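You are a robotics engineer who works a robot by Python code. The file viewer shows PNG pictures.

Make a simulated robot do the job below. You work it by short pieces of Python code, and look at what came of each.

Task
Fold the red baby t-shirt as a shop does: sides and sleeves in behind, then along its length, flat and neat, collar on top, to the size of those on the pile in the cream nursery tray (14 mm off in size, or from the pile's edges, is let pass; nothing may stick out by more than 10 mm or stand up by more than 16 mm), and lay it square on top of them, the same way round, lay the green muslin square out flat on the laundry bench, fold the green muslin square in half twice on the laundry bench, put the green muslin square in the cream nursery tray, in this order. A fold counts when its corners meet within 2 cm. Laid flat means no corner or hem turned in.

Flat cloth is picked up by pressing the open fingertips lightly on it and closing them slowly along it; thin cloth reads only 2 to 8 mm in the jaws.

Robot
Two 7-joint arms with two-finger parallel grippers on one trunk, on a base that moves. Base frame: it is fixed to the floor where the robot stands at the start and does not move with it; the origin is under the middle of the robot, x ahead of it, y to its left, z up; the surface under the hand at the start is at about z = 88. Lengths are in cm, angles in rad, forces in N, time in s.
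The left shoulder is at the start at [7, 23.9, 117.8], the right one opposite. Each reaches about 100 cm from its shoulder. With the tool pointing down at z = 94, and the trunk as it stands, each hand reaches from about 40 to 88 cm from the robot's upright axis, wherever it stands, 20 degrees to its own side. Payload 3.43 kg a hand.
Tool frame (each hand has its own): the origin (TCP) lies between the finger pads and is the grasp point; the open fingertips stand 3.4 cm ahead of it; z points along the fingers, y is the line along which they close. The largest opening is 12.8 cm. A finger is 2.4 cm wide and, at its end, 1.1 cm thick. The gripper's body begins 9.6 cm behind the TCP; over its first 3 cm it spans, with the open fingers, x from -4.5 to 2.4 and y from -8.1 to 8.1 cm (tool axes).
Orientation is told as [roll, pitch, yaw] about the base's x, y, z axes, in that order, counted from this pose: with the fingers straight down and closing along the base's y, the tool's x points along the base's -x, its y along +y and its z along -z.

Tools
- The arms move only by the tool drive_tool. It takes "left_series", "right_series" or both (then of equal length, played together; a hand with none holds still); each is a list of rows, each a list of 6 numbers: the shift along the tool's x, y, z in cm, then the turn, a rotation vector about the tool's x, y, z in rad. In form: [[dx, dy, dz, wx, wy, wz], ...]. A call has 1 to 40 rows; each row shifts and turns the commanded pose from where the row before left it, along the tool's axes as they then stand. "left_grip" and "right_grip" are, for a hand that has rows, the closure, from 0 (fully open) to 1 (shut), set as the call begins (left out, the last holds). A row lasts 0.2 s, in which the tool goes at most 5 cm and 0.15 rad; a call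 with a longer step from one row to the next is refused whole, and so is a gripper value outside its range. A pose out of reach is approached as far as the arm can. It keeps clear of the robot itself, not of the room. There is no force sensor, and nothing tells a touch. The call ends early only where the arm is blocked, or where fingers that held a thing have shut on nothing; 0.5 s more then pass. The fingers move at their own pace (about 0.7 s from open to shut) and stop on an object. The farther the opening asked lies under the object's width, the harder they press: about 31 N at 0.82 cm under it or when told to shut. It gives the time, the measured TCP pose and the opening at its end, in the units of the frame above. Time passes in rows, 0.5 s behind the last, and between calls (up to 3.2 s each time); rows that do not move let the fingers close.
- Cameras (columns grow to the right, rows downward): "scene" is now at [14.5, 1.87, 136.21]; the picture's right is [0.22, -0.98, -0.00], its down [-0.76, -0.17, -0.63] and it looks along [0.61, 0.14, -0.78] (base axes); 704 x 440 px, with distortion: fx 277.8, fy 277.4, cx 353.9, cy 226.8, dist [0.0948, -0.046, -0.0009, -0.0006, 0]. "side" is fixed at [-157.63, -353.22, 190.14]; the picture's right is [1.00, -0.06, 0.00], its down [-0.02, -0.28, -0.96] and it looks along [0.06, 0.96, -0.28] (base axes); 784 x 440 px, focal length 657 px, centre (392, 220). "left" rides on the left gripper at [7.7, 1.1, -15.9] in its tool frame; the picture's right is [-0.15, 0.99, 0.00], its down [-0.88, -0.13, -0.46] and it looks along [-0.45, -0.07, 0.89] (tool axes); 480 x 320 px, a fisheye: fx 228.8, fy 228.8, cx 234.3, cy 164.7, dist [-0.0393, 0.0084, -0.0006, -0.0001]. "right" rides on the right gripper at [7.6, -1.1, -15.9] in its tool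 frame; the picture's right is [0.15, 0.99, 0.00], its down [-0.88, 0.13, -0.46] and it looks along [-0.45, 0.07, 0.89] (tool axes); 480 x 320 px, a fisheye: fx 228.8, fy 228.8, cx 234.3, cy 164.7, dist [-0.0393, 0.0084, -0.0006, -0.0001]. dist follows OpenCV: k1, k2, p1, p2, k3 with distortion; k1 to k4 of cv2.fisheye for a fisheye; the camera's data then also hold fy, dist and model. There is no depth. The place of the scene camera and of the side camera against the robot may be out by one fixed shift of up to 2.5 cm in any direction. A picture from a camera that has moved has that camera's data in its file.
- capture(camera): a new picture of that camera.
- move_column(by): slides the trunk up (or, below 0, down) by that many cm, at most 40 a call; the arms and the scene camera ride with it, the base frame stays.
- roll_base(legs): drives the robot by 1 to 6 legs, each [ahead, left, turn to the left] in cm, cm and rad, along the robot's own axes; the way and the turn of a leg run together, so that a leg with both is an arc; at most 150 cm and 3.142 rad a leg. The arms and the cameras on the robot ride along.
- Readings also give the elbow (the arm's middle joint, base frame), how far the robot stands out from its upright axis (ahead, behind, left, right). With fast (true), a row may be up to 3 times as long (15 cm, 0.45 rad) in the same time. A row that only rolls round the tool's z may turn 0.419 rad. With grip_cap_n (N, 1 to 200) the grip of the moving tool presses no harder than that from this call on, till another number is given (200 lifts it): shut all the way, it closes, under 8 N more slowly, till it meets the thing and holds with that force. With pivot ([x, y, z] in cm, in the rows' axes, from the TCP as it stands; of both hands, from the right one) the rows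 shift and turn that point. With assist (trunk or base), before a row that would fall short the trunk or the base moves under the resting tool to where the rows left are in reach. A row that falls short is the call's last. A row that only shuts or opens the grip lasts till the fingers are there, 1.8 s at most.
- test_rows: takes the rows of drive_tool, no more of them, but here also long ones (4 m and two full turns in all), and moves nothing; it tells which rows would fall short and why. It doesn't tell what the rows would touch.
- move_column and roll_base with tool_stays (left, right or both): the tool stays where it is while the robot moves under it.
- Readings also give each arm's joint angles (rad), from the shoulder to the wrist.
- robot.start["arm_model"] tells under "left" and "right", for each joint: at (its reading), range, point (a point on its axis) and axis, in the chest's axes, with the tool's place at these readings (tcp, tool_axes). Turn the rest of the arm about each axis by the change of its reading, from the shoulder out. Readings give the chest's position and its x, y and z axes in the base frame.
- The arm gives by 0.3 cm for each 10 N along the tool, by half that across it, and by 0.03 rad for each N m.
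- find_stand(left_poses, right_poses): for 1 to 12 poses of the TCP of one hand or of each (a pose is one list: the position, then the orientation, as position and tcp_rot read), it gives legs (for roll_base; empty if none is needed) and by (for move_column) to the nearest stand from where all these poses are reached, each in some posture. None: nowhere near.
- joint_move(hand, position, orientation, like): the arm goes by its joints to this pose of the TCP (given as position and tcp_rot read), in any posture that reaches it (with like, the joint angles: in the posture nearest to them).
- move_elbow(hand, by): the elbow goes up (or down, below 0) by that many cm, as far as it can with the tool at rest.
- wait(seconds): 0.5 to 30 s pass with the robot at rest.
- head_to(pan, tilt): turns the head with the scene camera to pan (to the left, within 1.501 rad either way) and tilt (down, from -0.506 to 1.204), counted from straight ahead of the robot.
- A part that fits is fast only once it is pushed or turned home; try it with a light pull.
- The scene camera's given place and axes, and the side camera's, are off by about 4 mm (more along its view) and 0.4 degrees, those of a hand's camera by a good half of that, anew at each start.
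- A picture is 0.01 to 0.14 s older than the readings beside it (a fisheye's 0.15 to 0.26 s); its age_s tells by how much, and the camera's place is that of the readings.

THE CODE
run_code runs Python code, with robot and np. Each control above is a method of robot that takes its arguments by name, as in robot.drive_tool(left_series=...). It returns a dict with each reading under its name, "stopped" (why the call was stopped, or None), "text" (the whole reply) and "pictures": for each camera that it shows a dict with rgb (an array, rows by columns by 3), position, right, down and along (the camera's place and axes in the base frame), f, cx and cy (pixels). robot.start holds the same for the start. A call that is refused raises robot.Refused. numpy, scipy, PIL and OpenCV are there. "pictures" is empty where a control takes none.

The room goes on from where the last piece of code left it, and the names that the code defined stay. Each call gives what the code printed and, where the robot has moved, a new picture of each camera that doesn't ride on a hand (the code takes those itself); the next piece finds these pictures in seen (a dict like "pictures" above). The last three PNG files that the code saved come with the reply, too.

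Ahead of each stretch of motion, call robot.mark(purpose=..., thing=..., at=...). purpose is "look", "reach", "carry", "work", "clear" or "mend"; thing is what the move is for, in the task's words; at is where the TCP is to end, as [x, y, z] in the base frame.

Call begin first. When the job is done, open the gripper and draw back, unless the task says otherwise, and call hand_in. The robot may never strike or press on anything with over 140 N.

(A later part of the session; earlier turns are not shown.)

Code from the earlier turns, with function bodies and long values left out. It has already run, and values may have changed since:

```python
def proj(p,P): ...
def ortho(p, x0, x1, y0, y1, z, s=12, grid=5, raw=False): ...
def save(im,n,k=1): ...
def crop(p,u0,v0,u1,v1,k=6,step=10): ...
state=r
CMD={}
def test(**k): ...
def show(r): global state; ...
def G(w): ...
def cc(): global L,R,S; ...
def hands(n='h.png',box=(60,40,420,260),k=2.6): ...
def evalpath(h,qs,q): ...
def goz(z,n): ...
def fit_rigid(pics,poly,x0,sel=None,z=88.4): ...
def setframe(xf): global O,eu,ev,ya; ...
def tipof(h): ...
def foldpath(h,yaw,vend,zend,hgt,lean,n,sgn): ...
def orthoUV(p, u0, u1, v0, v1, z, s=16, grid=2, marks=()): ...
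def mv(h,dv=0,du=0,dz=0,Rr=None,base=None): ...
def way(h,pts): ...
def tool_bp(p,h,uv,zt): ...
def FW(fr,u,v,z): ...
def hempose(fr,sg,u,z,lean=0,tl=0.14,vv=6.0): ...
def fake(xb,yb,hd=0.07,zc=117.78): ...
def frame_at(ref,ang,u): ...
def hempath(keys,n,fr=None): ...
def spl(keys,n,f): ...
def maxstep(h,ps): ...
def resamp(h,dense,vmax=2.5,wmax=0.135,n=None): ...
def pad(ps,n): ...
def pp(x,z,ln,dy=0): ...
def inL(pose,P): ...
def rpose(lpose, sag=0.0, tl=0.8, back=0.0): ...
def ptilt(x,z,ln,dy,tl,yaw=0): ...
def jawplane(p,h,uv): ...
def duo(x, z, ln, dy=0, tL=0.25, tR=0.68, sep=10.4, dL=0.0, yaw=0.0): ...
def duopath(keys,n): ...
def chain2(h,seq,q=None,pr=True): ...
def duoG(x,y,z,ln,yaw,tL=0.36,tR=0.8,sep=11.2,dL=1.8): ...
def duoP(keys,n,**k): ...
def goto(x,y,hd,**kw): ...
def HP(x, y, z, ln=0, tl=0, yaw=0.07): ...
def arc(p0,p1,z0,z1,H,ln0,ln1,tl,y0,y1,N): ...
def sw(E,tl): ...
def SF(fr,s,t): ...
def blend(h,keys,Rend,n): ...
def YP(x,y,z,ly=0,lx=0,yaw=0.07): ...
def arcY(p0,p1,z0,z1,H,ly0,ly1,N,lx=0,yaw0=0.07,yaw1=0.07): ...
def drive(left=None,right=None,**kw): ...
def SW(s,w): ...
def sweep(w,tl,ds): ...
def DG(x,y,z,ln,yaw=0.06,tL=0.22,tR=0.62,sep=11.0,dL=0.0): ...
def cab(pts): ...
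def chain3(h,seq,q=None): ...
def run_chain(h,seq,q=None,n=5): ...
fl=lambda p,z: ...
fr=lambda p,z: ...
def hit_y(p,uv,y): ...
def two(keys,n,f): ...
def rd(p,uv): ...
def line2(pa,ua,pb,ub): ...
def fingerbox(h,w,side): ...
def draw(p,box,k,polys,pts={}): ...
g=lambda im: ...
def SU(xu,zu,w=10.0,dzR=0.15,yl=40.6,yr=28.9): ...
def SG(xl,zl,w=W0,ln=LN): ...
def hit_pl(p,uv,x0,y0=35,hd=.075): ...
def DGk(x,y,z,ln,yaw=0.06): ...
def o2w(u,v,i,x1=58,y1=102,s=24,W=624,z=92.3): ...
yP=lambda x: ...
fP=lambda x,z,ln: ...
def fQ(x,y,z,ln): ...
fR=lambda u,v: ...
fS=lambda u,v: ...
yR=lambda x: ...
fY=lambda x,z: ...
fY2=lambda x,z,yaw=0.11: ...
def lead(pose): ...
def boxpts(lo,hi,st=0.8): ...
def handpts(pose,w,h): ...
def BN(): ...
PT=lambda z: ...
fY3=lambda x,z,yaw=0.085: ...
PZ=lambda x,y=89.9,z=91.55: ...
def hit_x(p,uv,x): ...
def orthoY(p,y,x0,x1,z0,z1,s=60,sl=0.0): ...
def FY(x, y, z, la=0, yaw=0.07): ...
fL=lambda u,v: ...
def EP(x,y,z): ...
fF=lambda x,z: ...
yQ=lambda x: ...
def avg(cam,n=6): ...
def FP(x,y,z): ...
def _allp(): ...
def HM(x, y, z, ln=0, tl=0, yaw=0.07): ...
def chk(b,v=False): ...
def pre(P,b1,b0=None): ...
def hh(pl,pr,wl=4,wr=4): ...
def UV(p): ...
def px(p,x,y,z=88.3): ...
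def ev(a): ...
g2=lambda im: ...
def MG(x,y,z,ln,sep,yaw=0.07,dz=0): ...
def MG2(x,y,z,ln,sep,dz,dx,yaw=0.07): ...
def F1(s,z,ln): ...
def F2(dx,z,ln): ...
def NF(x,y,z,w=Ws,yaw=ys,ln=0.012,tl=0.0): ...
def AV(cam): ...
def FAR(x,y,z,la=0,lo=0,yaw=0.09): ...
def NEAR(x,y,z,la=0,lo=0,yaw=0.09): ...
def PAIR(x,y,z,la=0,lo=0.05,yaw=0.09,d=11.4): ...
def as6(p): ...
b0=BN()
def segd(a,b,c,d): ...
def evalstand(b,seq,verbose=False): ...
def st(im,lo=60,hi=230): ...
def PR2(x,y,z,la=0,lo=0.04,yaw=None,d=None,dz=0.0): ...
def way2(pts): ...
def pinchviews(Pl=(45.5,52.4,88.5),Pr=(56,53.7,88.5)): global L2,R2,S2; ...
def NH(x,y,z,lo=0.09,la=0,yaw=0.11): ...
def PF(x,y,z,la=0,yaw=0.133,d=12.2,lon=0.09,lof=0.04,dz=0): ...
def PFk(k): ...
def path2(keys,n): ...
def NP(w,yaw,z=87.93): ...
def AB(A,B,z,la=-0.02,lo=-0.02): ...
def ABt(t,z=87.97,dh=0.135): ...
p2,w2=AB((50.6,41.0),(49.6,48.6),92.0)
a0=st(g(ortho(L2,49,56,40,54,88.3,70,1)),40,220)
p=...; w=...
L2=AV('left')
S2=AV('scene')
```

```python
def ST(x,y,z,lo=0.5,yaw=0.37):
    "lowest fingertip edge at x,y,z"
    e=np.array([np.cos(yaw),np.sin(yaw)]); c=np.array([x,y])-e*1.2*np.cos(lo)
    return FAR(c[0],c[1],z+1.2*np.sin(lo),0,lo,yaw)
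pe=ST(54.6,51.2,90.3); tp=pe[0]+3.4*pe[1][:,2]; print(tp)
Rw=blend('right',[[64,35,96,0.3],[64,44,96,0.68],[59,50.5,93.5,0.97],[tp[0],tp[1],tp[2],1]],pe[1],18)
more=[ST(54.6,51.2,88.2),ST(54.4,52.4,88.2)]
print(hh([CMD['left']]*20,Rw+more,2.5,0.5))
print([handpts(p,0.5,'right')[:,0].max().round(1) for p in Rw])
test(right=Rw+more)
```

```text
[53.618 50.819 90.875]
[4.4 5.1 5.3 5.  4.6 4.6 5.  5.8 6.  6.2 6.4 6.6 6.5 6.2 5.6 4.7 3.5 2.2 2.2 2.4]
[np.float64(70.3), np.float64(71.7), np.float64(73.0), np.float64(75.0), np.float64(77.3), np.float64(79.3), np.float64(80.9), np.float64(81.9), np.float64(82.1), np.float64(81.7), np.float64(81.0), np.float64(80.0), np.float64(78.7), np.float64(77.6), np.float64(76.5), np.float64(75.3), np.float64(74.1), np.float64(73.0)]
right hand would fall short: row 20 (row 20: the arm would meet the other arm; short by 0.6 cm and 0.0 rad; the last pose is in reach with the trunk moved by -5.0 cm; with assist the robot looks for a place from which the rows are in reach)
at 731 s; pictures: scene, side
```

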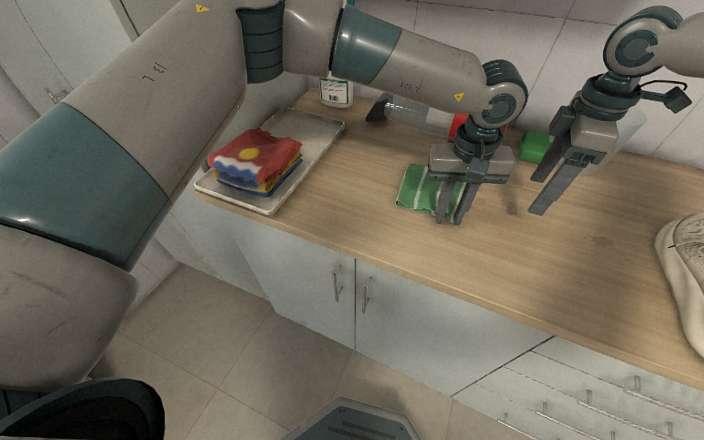

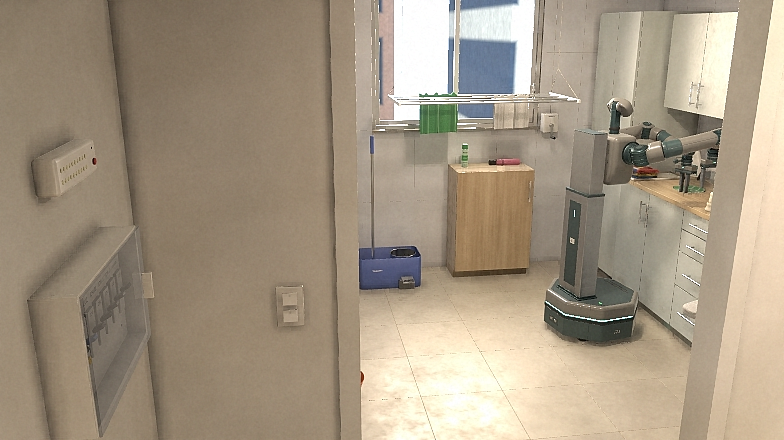

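```python
LO=0.62
pe=ST(55.0,51.2,90.3,LO); tp=pe[0]+3.4*pe[1][:,2]
Rw=blend('right',[[63,34.5,96,0.3],[62.5,43,96,0.66],[58.5,50,93.5,0.95],[tp[0],tp[1],tp[2],1]],pe[1],18)
more=[ST(55.0,51.2,88.2,LO),ST(54.8,52.5,88.2,LO)]
print(hh([CMD['left']]*20,Rw+more,2.5,0.5))
for p in (Rw+more)[4::2]:
    H=handpts(p,0.5,'right'); m=H[:,0]>76
    print(H[:,0].max().round(1),H[m][:,2].min().round(1) if m.any() else None,end=' | ')
test(right=Rw+more)
```

```text
[4.5 5.4 5.5 4.9 4.3 3.8 3.7 4.3 4.9 5.4 5.7 6.  6.2 6.2 5.5 4.8 4.  3.2 3.3 4.2]
77.0 112.9 | 80.5 110.2 | 82.0 108.1 | 81.3 105.7 | 80.4 103.5 | 79.0 103.9 | 77.1 112.8 | 76.1 111.8 | right hand would fall short: row 14, 15, 16, 17, 20 (row 14: the arm would meet the other arm; short by 0.8 cm and 0.035 rad; the last pose is in reach with the trunk moved by -5.0 cm; with assist the robot looks for a place from which the rows are in reach)
at 731 s; pictures: scene, side
```

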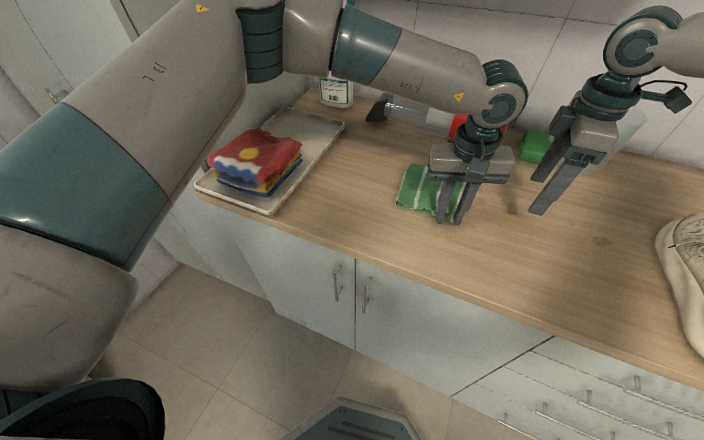

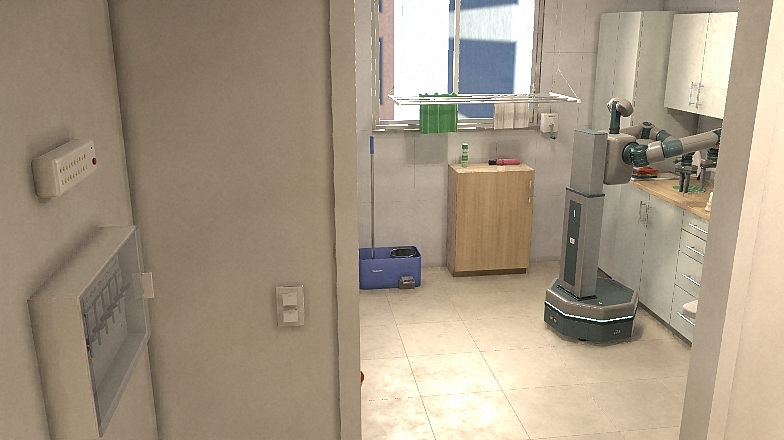

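```python
p,w=ABt(1.0,88.8)
drive(left=way('left',[(p,1)]),quiet=True)
p2,w2=AB((50.6,40.2),(49.6,47.8),92.0)
drive(left=way('left',[(p2,5)]),lw=w2)
L2=AV('left'); S2=AV('scene'); R2=AV('right')
save(st(g(ortho(L2,48,57,39,59,88.3,70,1)),40,220),'b.png',1)
save(st(g(ortho(S2,47,70,37,60,88.3,45,1)),40,220),'c.png',1)
save(st(g(ortho(R2,48,70,38,48,88.3,50,1)),20,210),'a.png',1)
```

```text
t 733.1 stop=None
 left tip [50.16 44.1  92.02] err [0.06 0.1  0.02] rerr 0.003 w 6.53 q [ 1.77  0.13 -1.8   1.65 -1.36  1.34 -1.81] elb [35.2, 74.4, 125.7]
 right tip [60.48 29.82 94.41] err [ 0.05  0.03 -0.09] rerr 0.007 w 8.61 q [ 1.99  0.67 -2.1   1.76  1.86 -1.27 -0.43] elb [46.6, 0.1, 130.9]
at 733 s; pictures: scene, side, b.png, c.png, a.png
```

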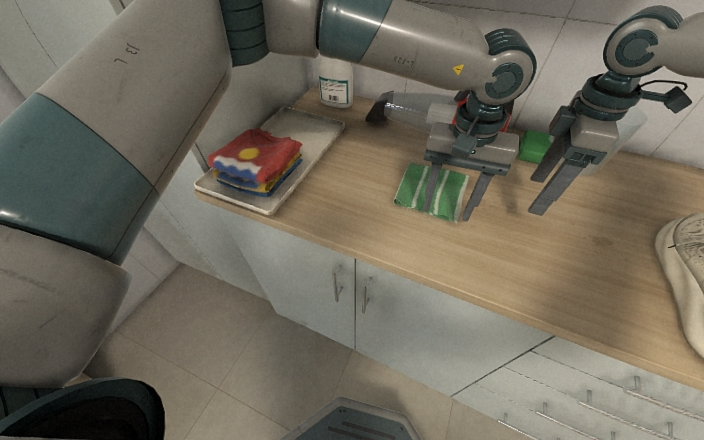

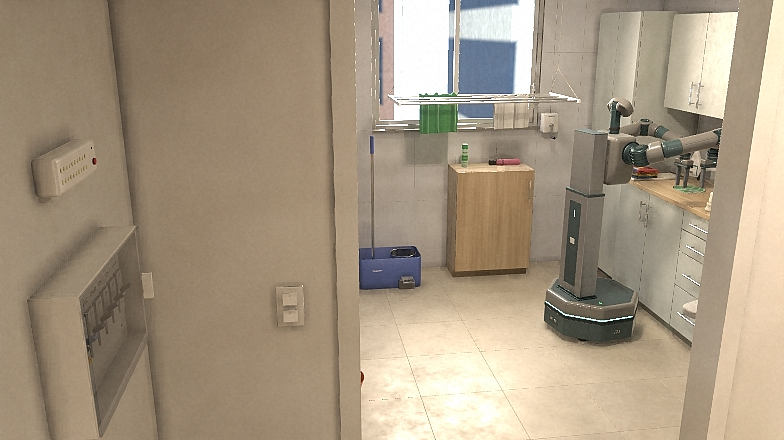

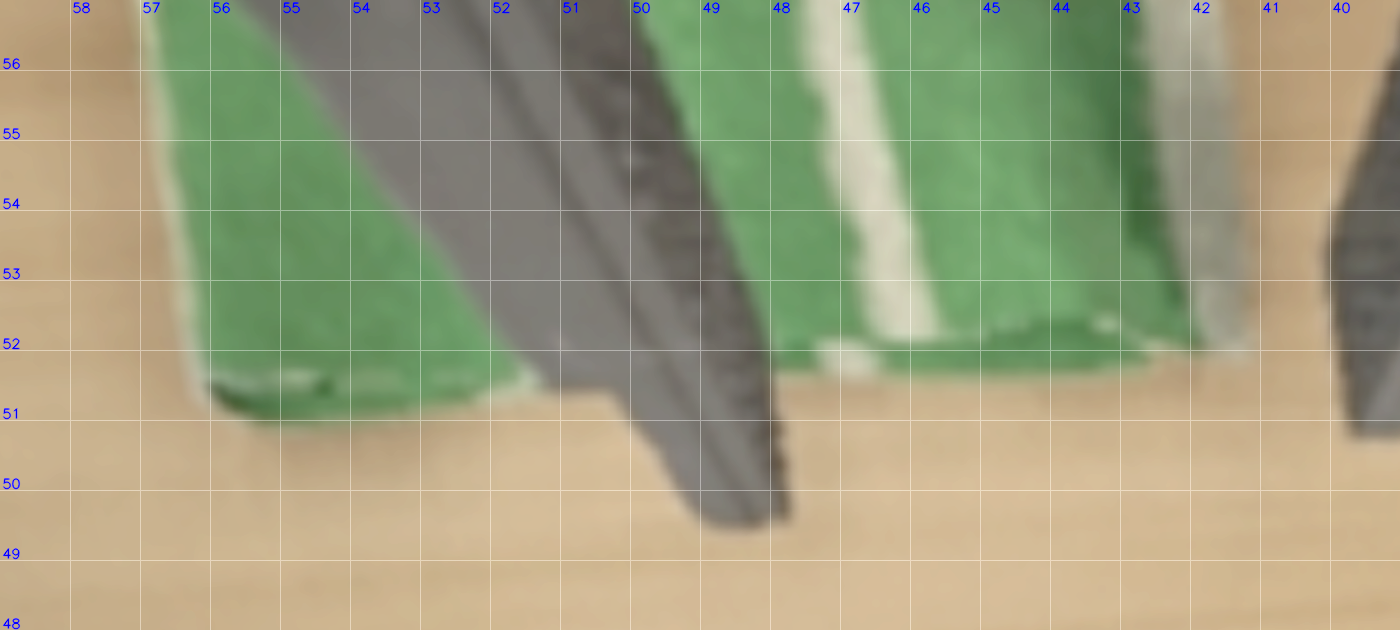

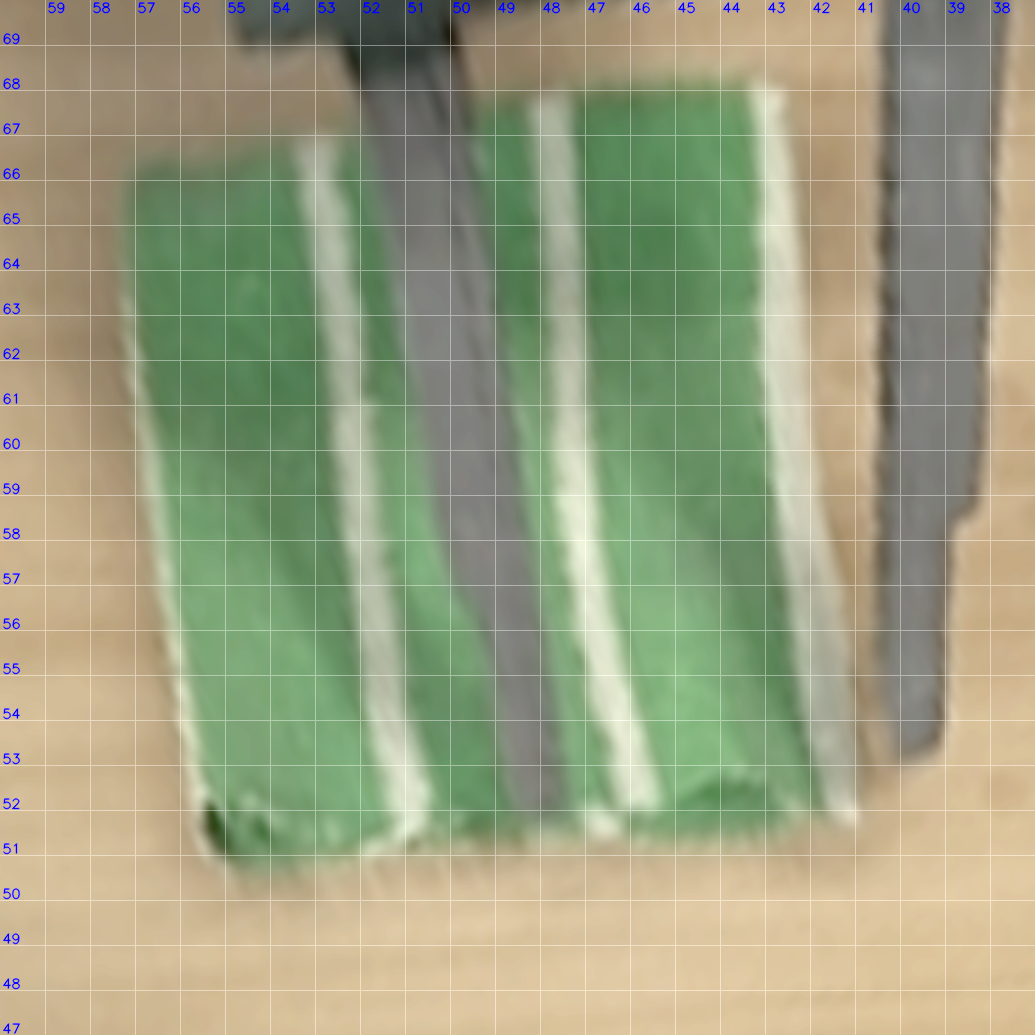

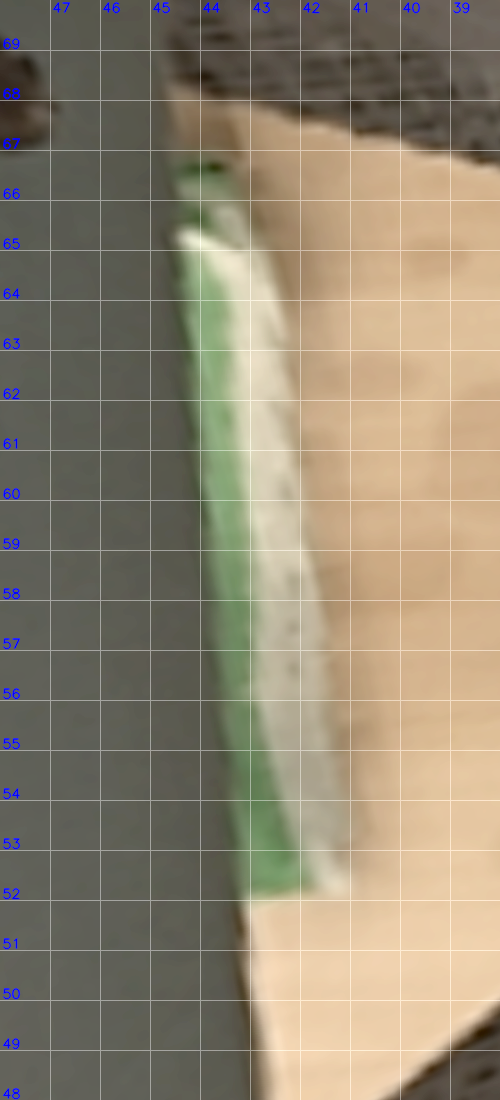

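```python
u=np.ravel(proj(R2,np.array([65,43,89]))).astype(int); print(u)
save(st(g(crop(R2,u[0]-35,u[1]-30,u[0]+45,u[1]+30,14,10)),20,210),'a.png',1)
save(st(g(crop(S2,385,150,485,230,11,10)),40,220),'b.png',1)
save(g(ortho(S2,30,76,72,106,89.6,22,2)),'c.png',1)
```

```text
[181 206]
at 733 s; pictures: a.png, b.png, c.png
```

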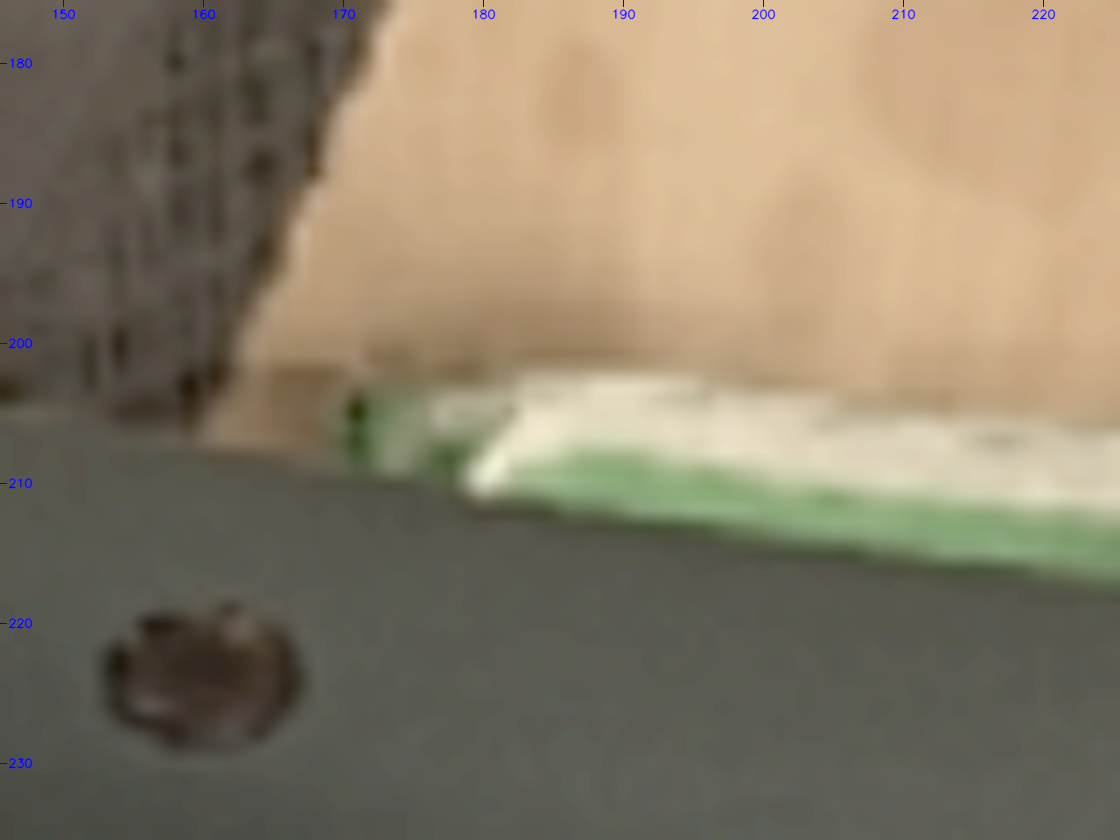

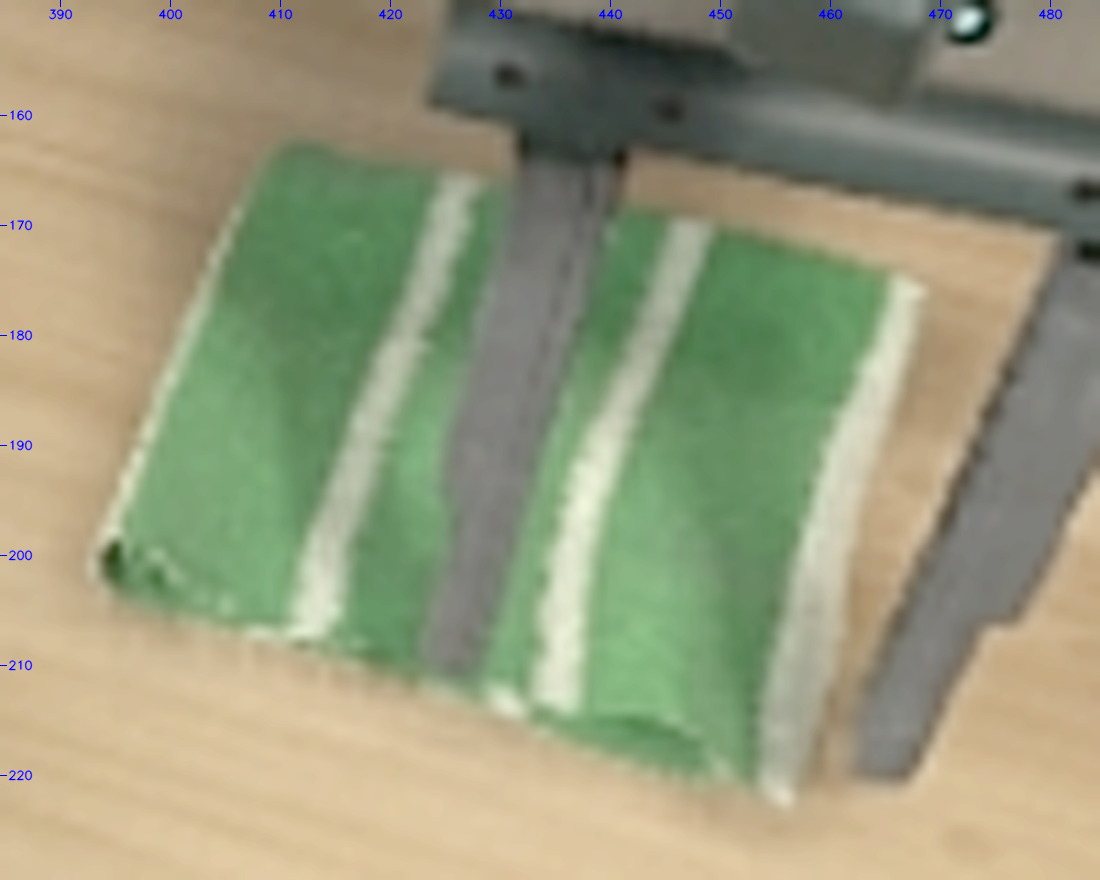

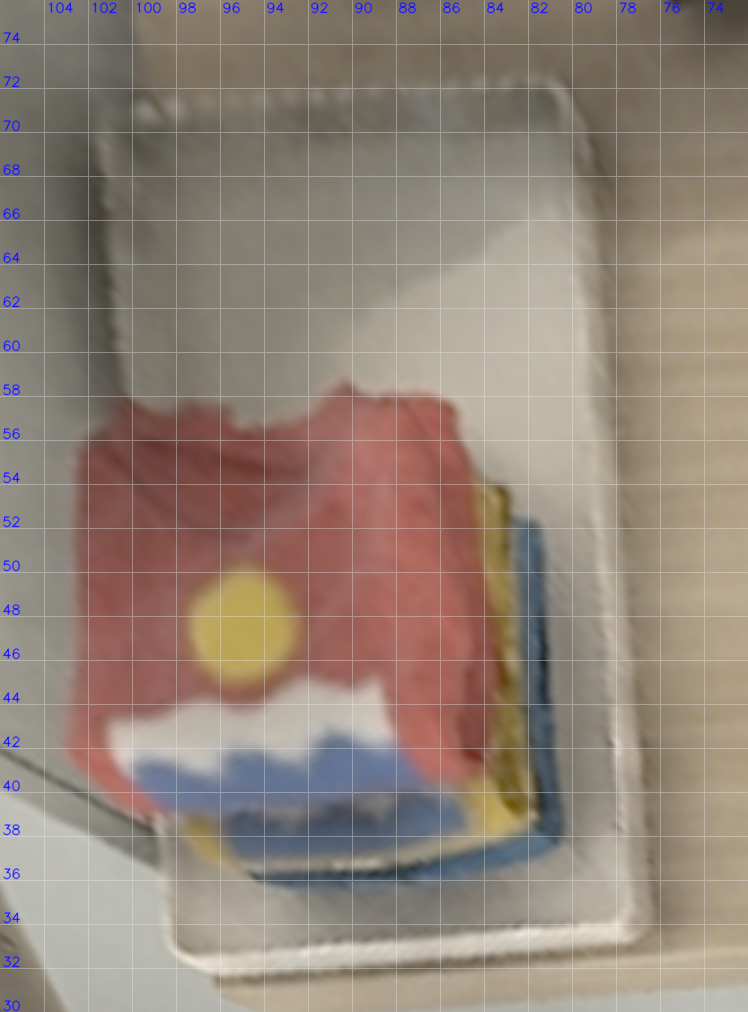

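```python
YC=0.11
pl=NEAR(58.15,55.65,92.0,0,0,YC)
Lw=blend('left',[[53,47,94.5,0.3],[56.5,53,94.2,0.8],[58.15,55.65,92.0,1]],pl[1],11)
print(hh(Lw,[CMD['right']]*11,4,8.6))
robot.mark(purpose='reach',thing='green muslin square',at=[58.15,55.65,95.4])
drive(left=Lw,lw=3.6,grip_cap_n=200)
L2=AV('left'); S2=AV('scene')
save(st(g(ortho(L2,47,70,37,62,88.3,42,1)),40,220),'a.png',1)
save(st(g(ortho(S2,47,70,37,62,88.3,42,1)),40,220),'b.png',1)
save(g(L2['rgb']),'c.png',2)
```

```text
[ 3.4  3.9  4.7  5.9  7.4  9.  10.5 11.6 12.4 12.9 13.3]
t 735.8 stop=None
 left tip [58.12 55.78 92.04] err [-0.02  0.13  0.04] rerr 0.004 w 3.63 q [ 1.74  0.24 -1.81  1.42 -1.38  1.4  -2.16] elb [33.6, 78.9, 124.5]
 right tip [60.48 29.85 94.41] err [ 0.05  0.06 -0.09] rerr 0.007 w 8.61 q [ 1.99  0.67 -2.1   1.77  1.86 -1.26 -0.43] elb [46.6, 0.1, 131.0]
at 736 s; pictures: scene, side, a.png, b.png, c.png
```

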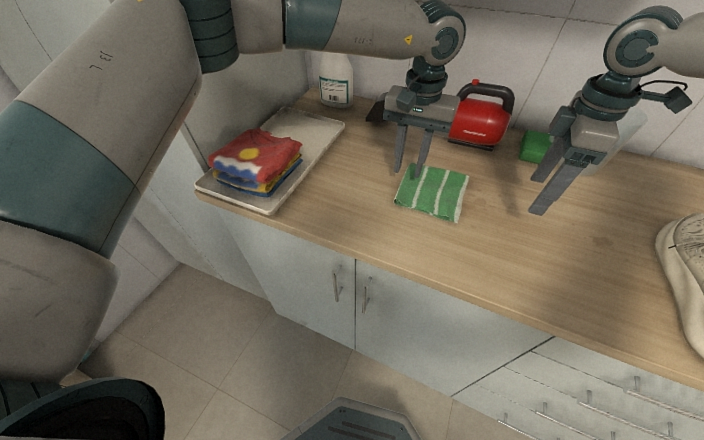

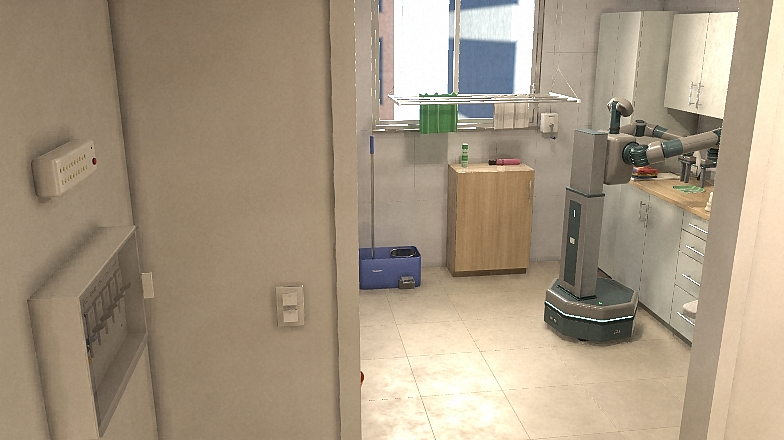

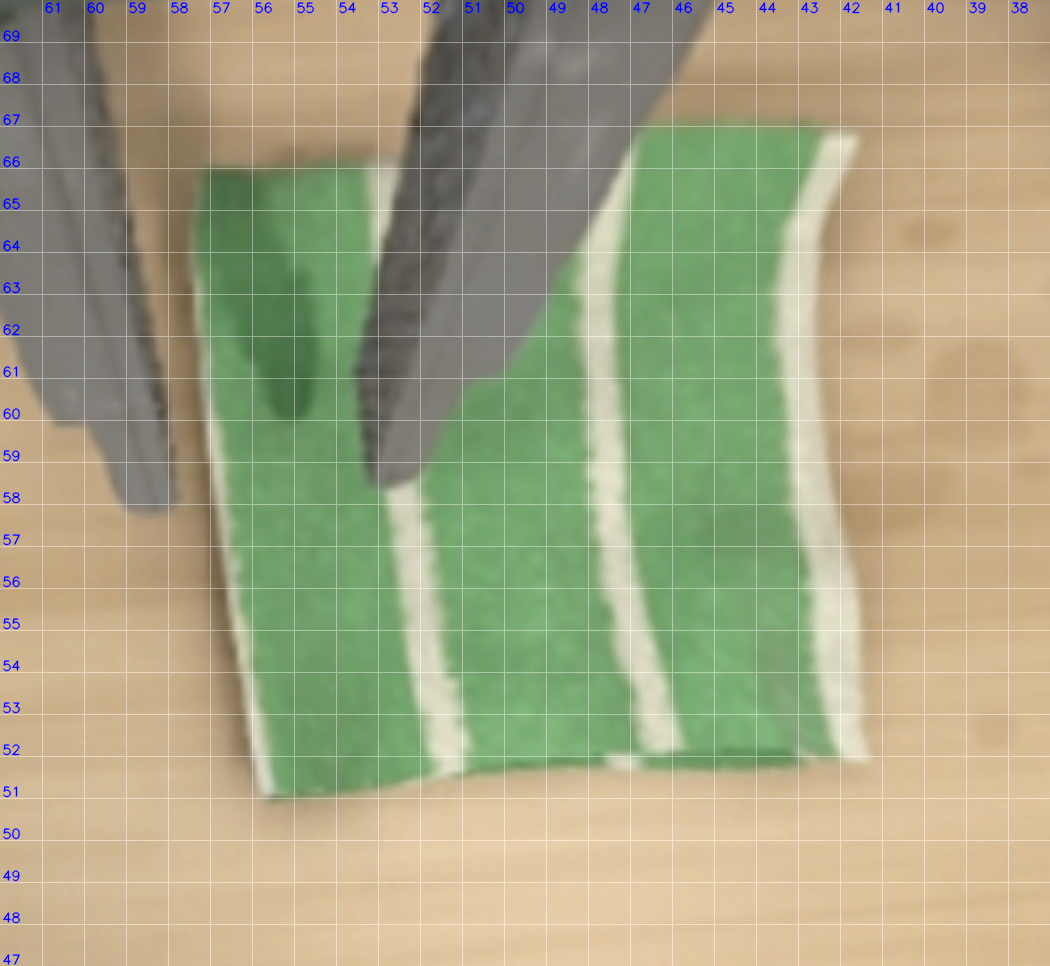

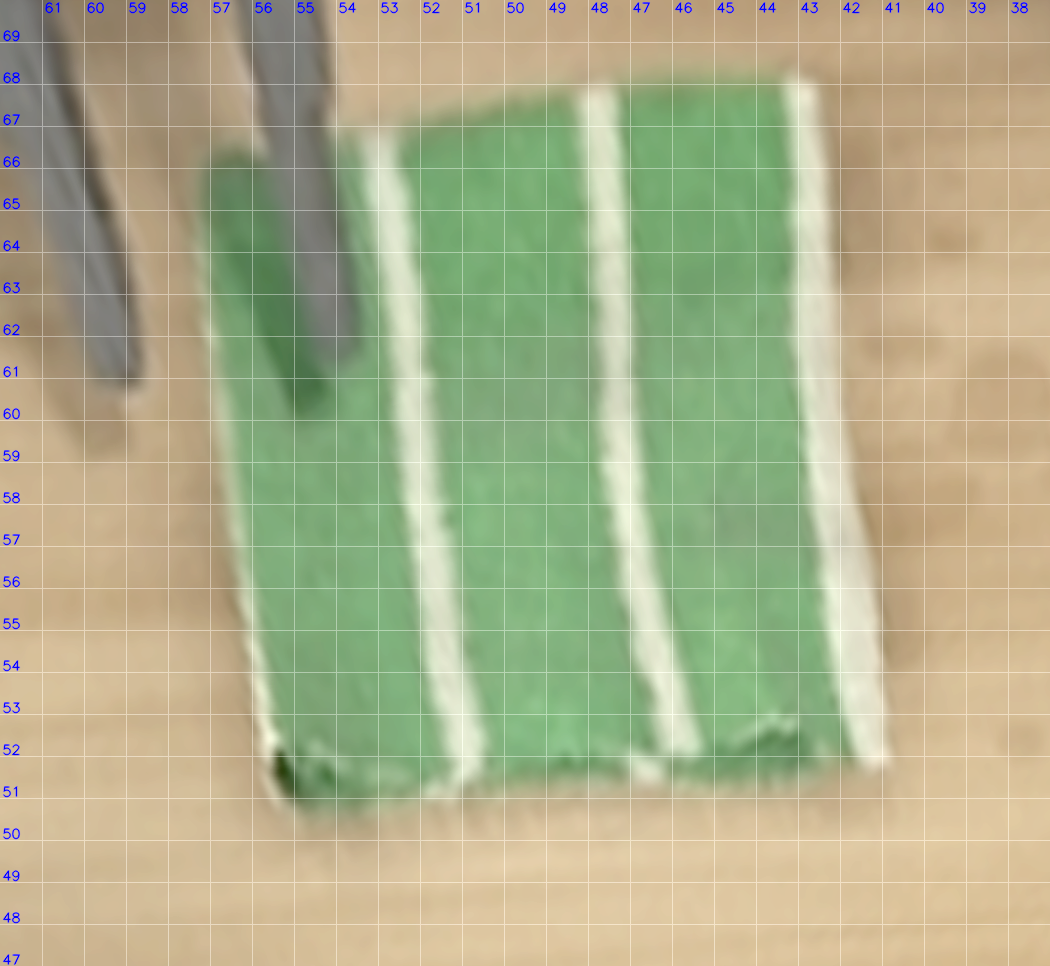

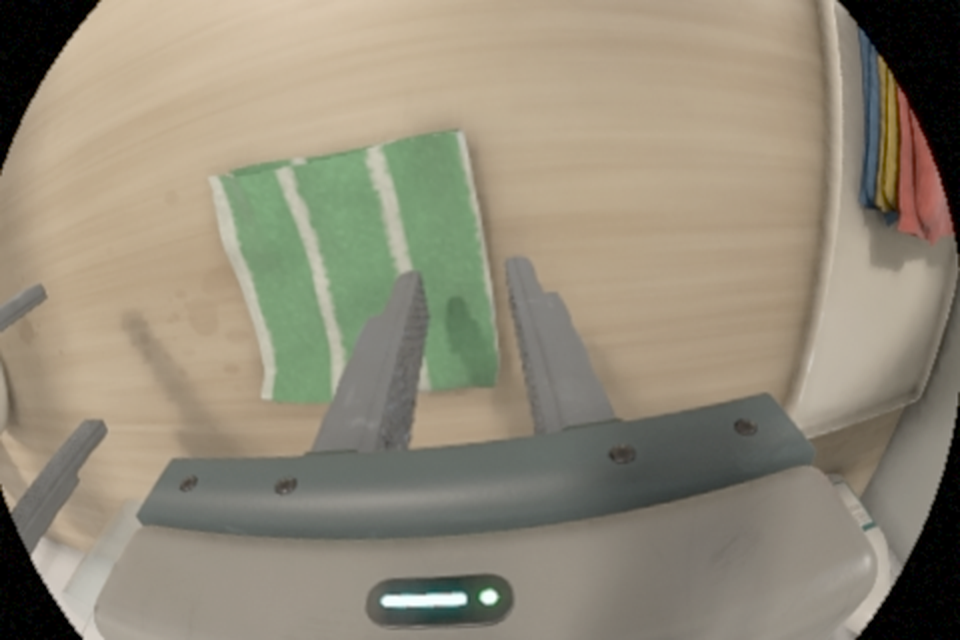

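```python
nC=np.array([-np.sin(YC),np.cos(YC)])
Fi=np.array([58.3,54.2])      # inner face of the inner finger
def PC(w,z=88.12,la=-0.05):
    c=Fi+nC*w/2
    return NEAR(c[0],c[1],z+(3.6-w)/2*0.05,la,0,YC)
robot.mark(purpose='reach',thing='green muslin square',at=[58.1,56.0,91.5])
drive(left=way('left',[(PC(3.6,89.4),3),(PC(3.6),3)]))
for w in (2.9,2.2,1.5):
    drive(left=way('left',[(PC(w),1)]),lw=w,quiet=(w>1.6))
L2=AV('left'); S2=AV('scene')
save(st(g(ortho(L2,47,70,37,62,88.3,42,1)),40,220),'a.png',1)
save(st(g(crop(S2,380,145,480,230,11,10)),40,220),'b.png',1)
```

```text
t 737.4 stop=None
 left tip [58.14 56.08 88.22] err [0.03 0.07 0.1 ] rerr 0.007 w 3.63 q [ 1.68  0.27 -1.82  1.43 -1.41  1.33 -2.17] elb [33.3, 80.2, 121.8]
 right tip [60.46 29.85 94.42] err [ 0.03  0.06 -0.08] rerr 0.007 w 8.61 q [ 1.99  0.67 -2.1   1.77  1.86 -1.26 -0.43] elb [46.6, 0.1, 131.0]
t 739.9 stop=None
 left tip [58.23 55.02 88.27] err [0.01 0.06 0.1 ] rerr 0.007 w 1.44 q [ 1.68  0.25 -1.83  1.42 -1.4   1.32 -2.16] elb [33.7, 79.3, 122.1]
 right tip [60.47 29.84 94.42] err [ 0.04  0.05 -0.08] rerr 0.007 w 8.61 q [ 1.99  0.67 -2.1   1.77  1.86 -1.26 -0.43] elb [46.6, 0.1, 131.0]
at 740 s; pictures: scene, side, a.png, b.png
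```

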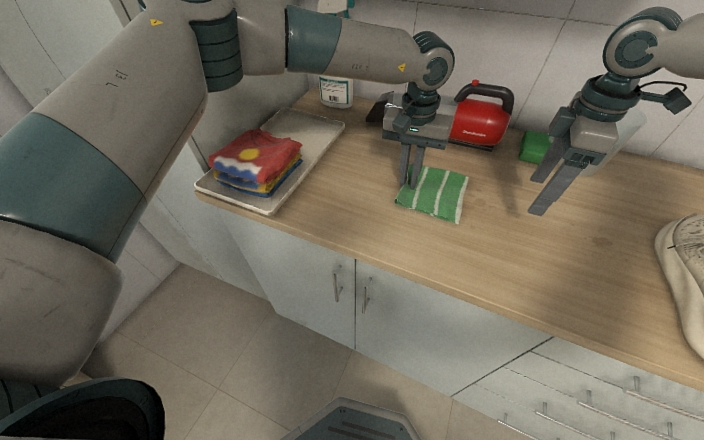

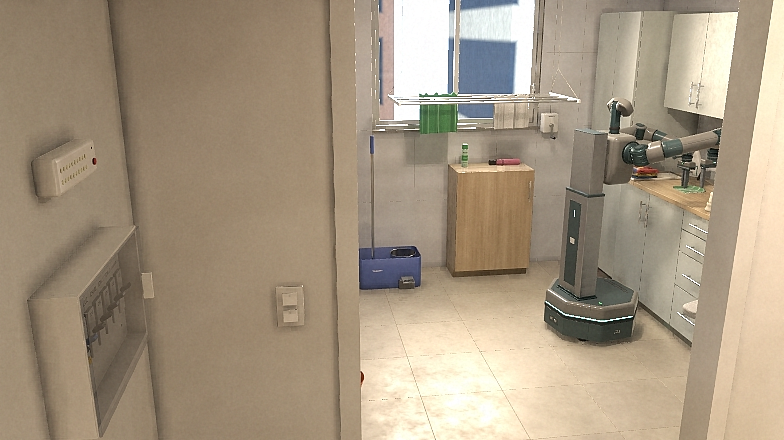

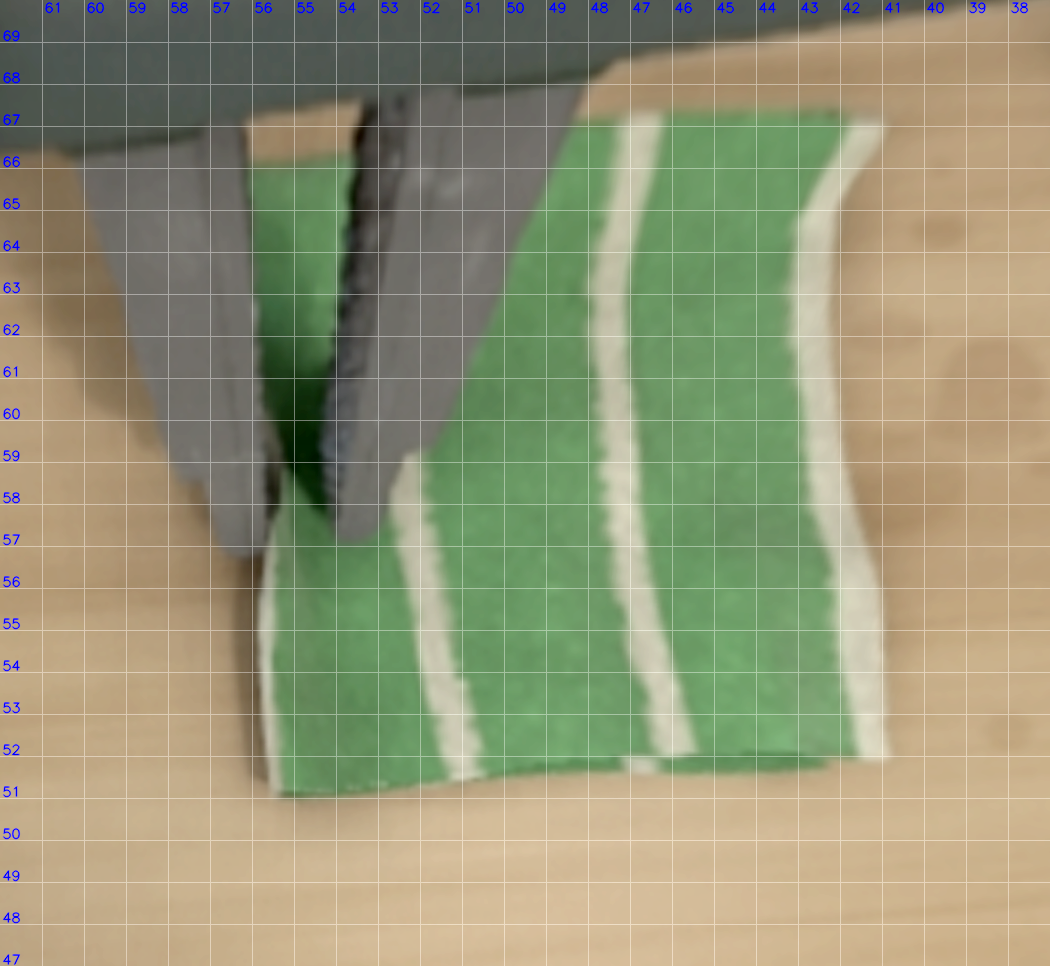

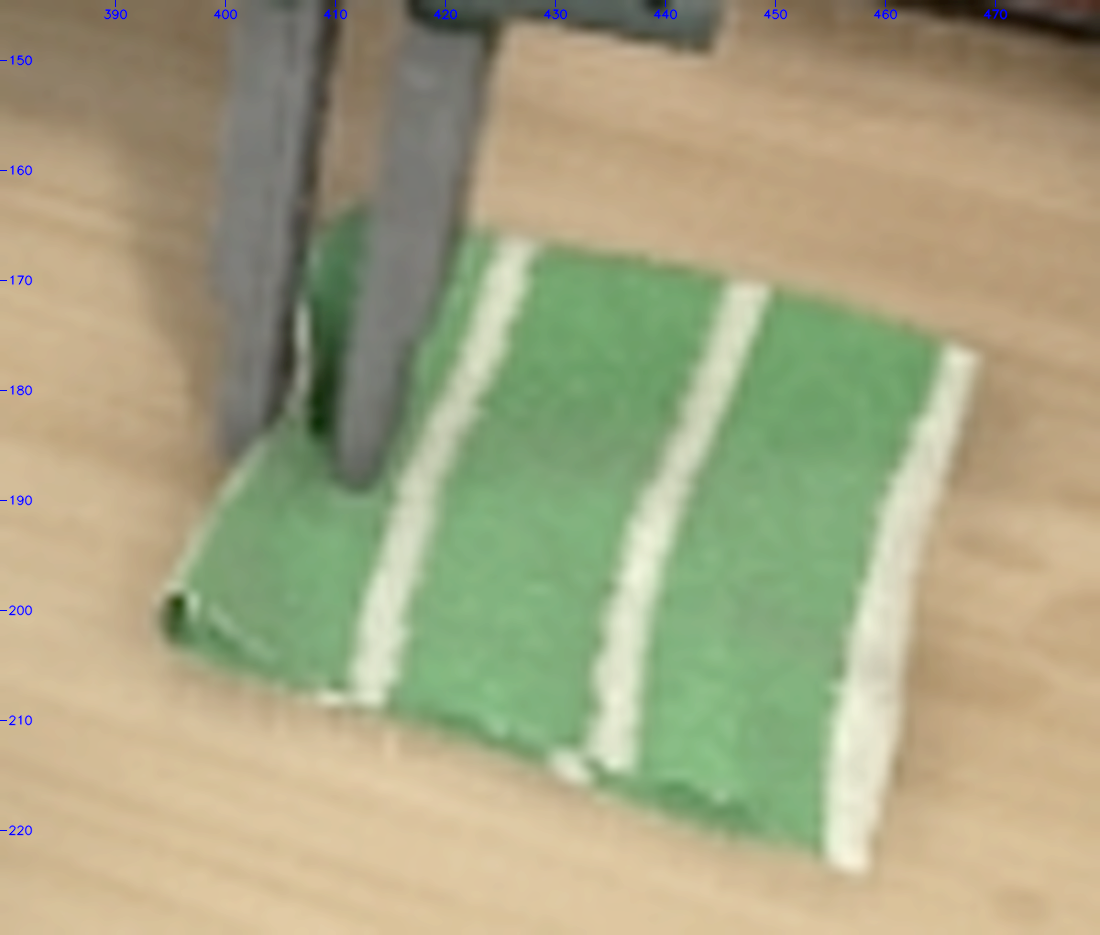

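```python
drive(left=way('left',[(PC(0.55,88.1),4)]),lw=0,grip_cap_n=7)
w0=state['left_gripper_width']
L2=AV('left'); a0=st(g(ortho(L2,47,70,37,62,88.3,30,1)),40,220)
save(a0,'a.png',1)
save(st(g(crop(AV('scene'),380,145,480,230,11,10)),40,220),'b.png',1)
print(w0)
```

```text
t 741.0 stop=None
 left tip [58.27 54.62 88.26] err [-0.    0.15  0.09] rerr 0.005 w 0.21 q [ 1.68  0.24 -1.82  1.42 -1.4   1.32 -2.17] elb [33.8, 79.1, 122.0]
 right tip [60.46 29.85 94.42] err [ 0.03  0.06 -0.08] rerr 0.007 w 8.61 q [ 1.99  0.67 -2.1   1.77  1.86 -1.26 -0.43] elb [46.6, 0.1, 131.0]
0.21
at 741 s; pictures: scene, side, a.png, b.png
```

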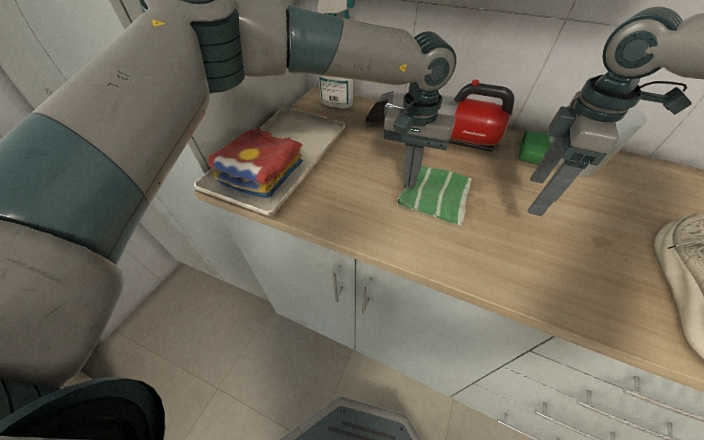

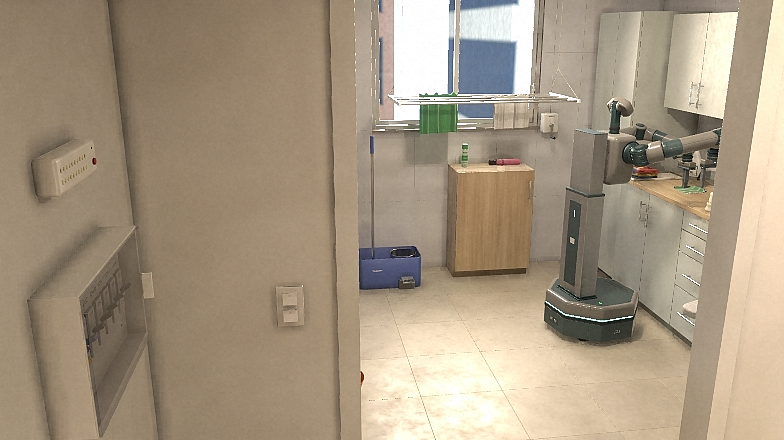

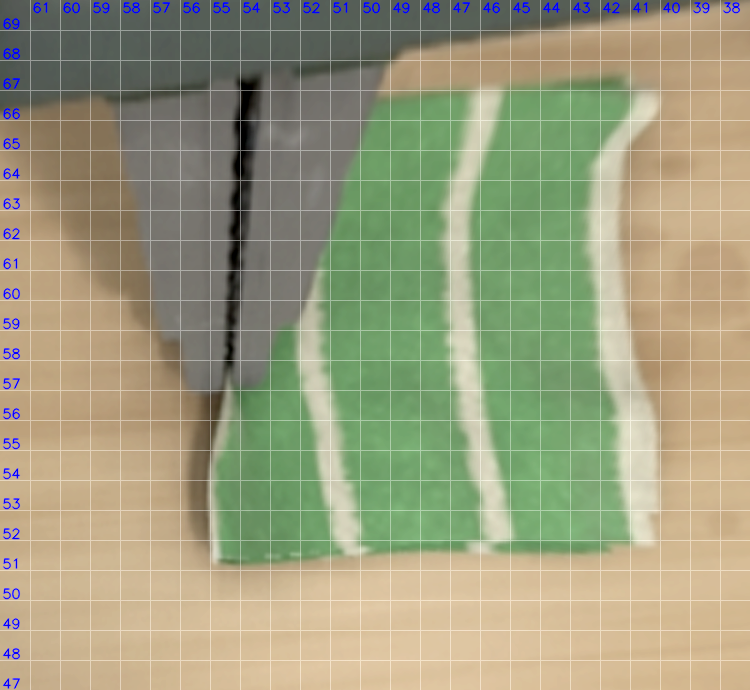

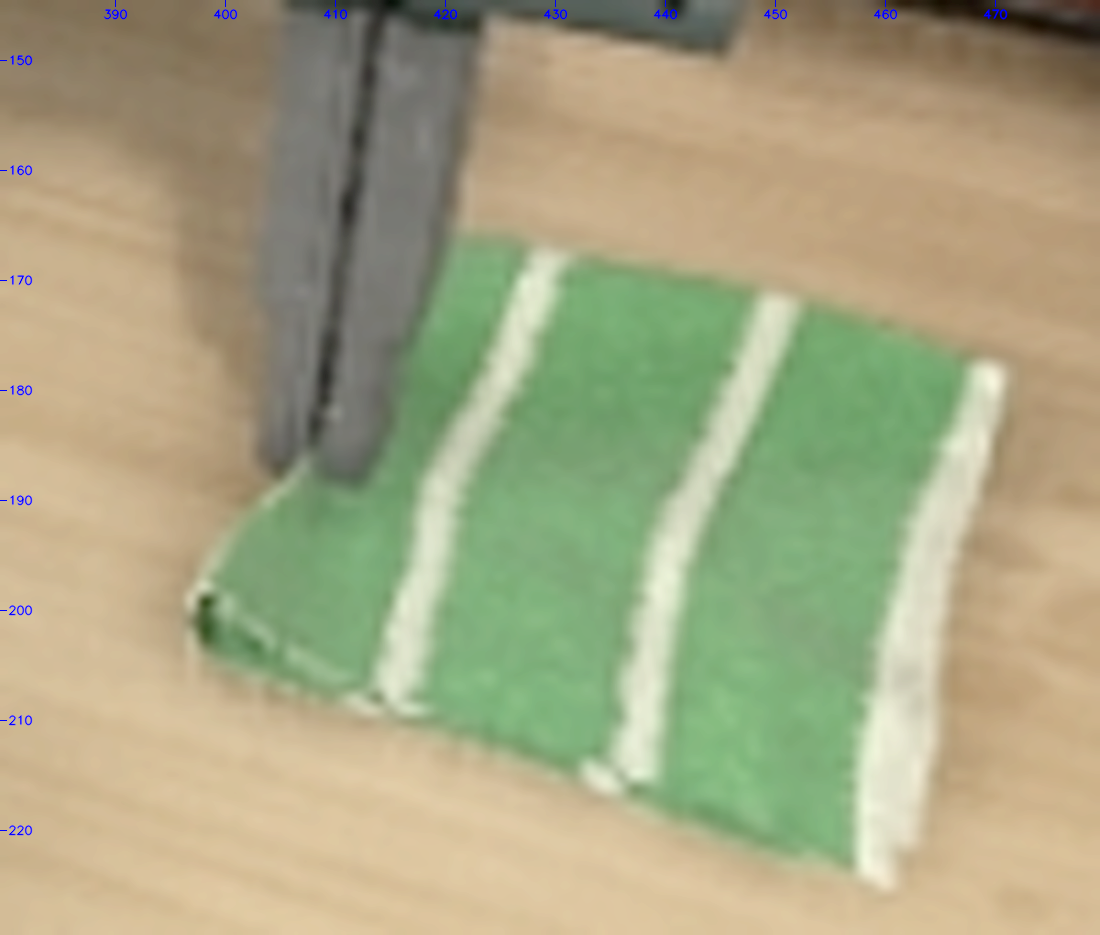

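```python
def path1(keys,n):
    from scipy.interpolate import PchipInterpolator
    K=np.array(keys,float); s=np.r_[0,np.cumsum(np.linalg.norm(np.diff(K[:,:3],axis=0),axis=1))]
    f=PchipInterpolator(s,K); t=np.linspace(0,1,n+1)[1:]; t=0.4*t+0.6*(3*t**2-2*t**3)
    return [NEAR(k[0],k[1],k[2],k[4],0,k[3]) for k in (f(x*s[-1]) for x in t)]
t0=tipof('left')
kA=[(t0[0],t0[1],t0[2],0.11,-0.05),(58.5,57.3,90.2,0.02,-0.05),(60.4,62,91.6,-0.2,-0.05),(62.8,67.5,92.2,-0.15,-0.05),(63.7,73,92.5,0.03,-0.05)]
kB=[kA[-1],(63.4,79,93.0,0.11,0.0),(62.9,86,92,0.12,0.15),(62.55,91,89.9,0.12,0.28),(62.3,94.5,89.4,0.12,0.33)]
A=path1(kA,20); B=path1(kB,20)
test(left=A+B)
oL=run_chain('left',[(p,b0) for p in A+B],n=2)
print([round(float(cab(o[2])),1) for o in oL[::4]+[oL[-1]]], oL[-1][0].round(2))
robot.mark(purpose='carry',thing='green muslin square',at=[63.7,73,95.9])
drive(left=A,lw=0,grip_cap_n=12)
L2=AV('left'); S2=AV('scene')
save(st(g(ortho(L2,48,76,56,102,88.3,30,2)),40,220),'a.png',1)
save(st(g(crop(S2,290,110,420,200,9,10)),40,220),'b.png',1)
save(g(L2['rgb']),'c.png',2)
```

```text
every row is in reach
[20.2, 18.6, 17.5, 17.0, 16.0, 15.3, 14.4, 13.9, 13.8, 13.7, 13.5] [ 1.67  0.41 -1.98  0.83 -1.57  1.45 -2.88]
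t 745.5 stop=None
 left tip [63.75 73.08 92.59] err [0.05 0.08 0.09] rerr 0.002 w 0.20 q [ 1.7   0.38 -1.8   1.07 -1.34  1.45 -2.72] elb [30.79, 84.2, 122.6]
 right tip [60.46 29.88 94.43] err [ 0.03  0.09 -0.07] rerr 0.007 w 8.61 q [ 1.99  0.67 -2.1   1.77  1.86 -1.27 -0.43] elb [46.59, 0.1, 130.9]
at 746 s; pictures: scene, side, a.png, b.png, c.png
```

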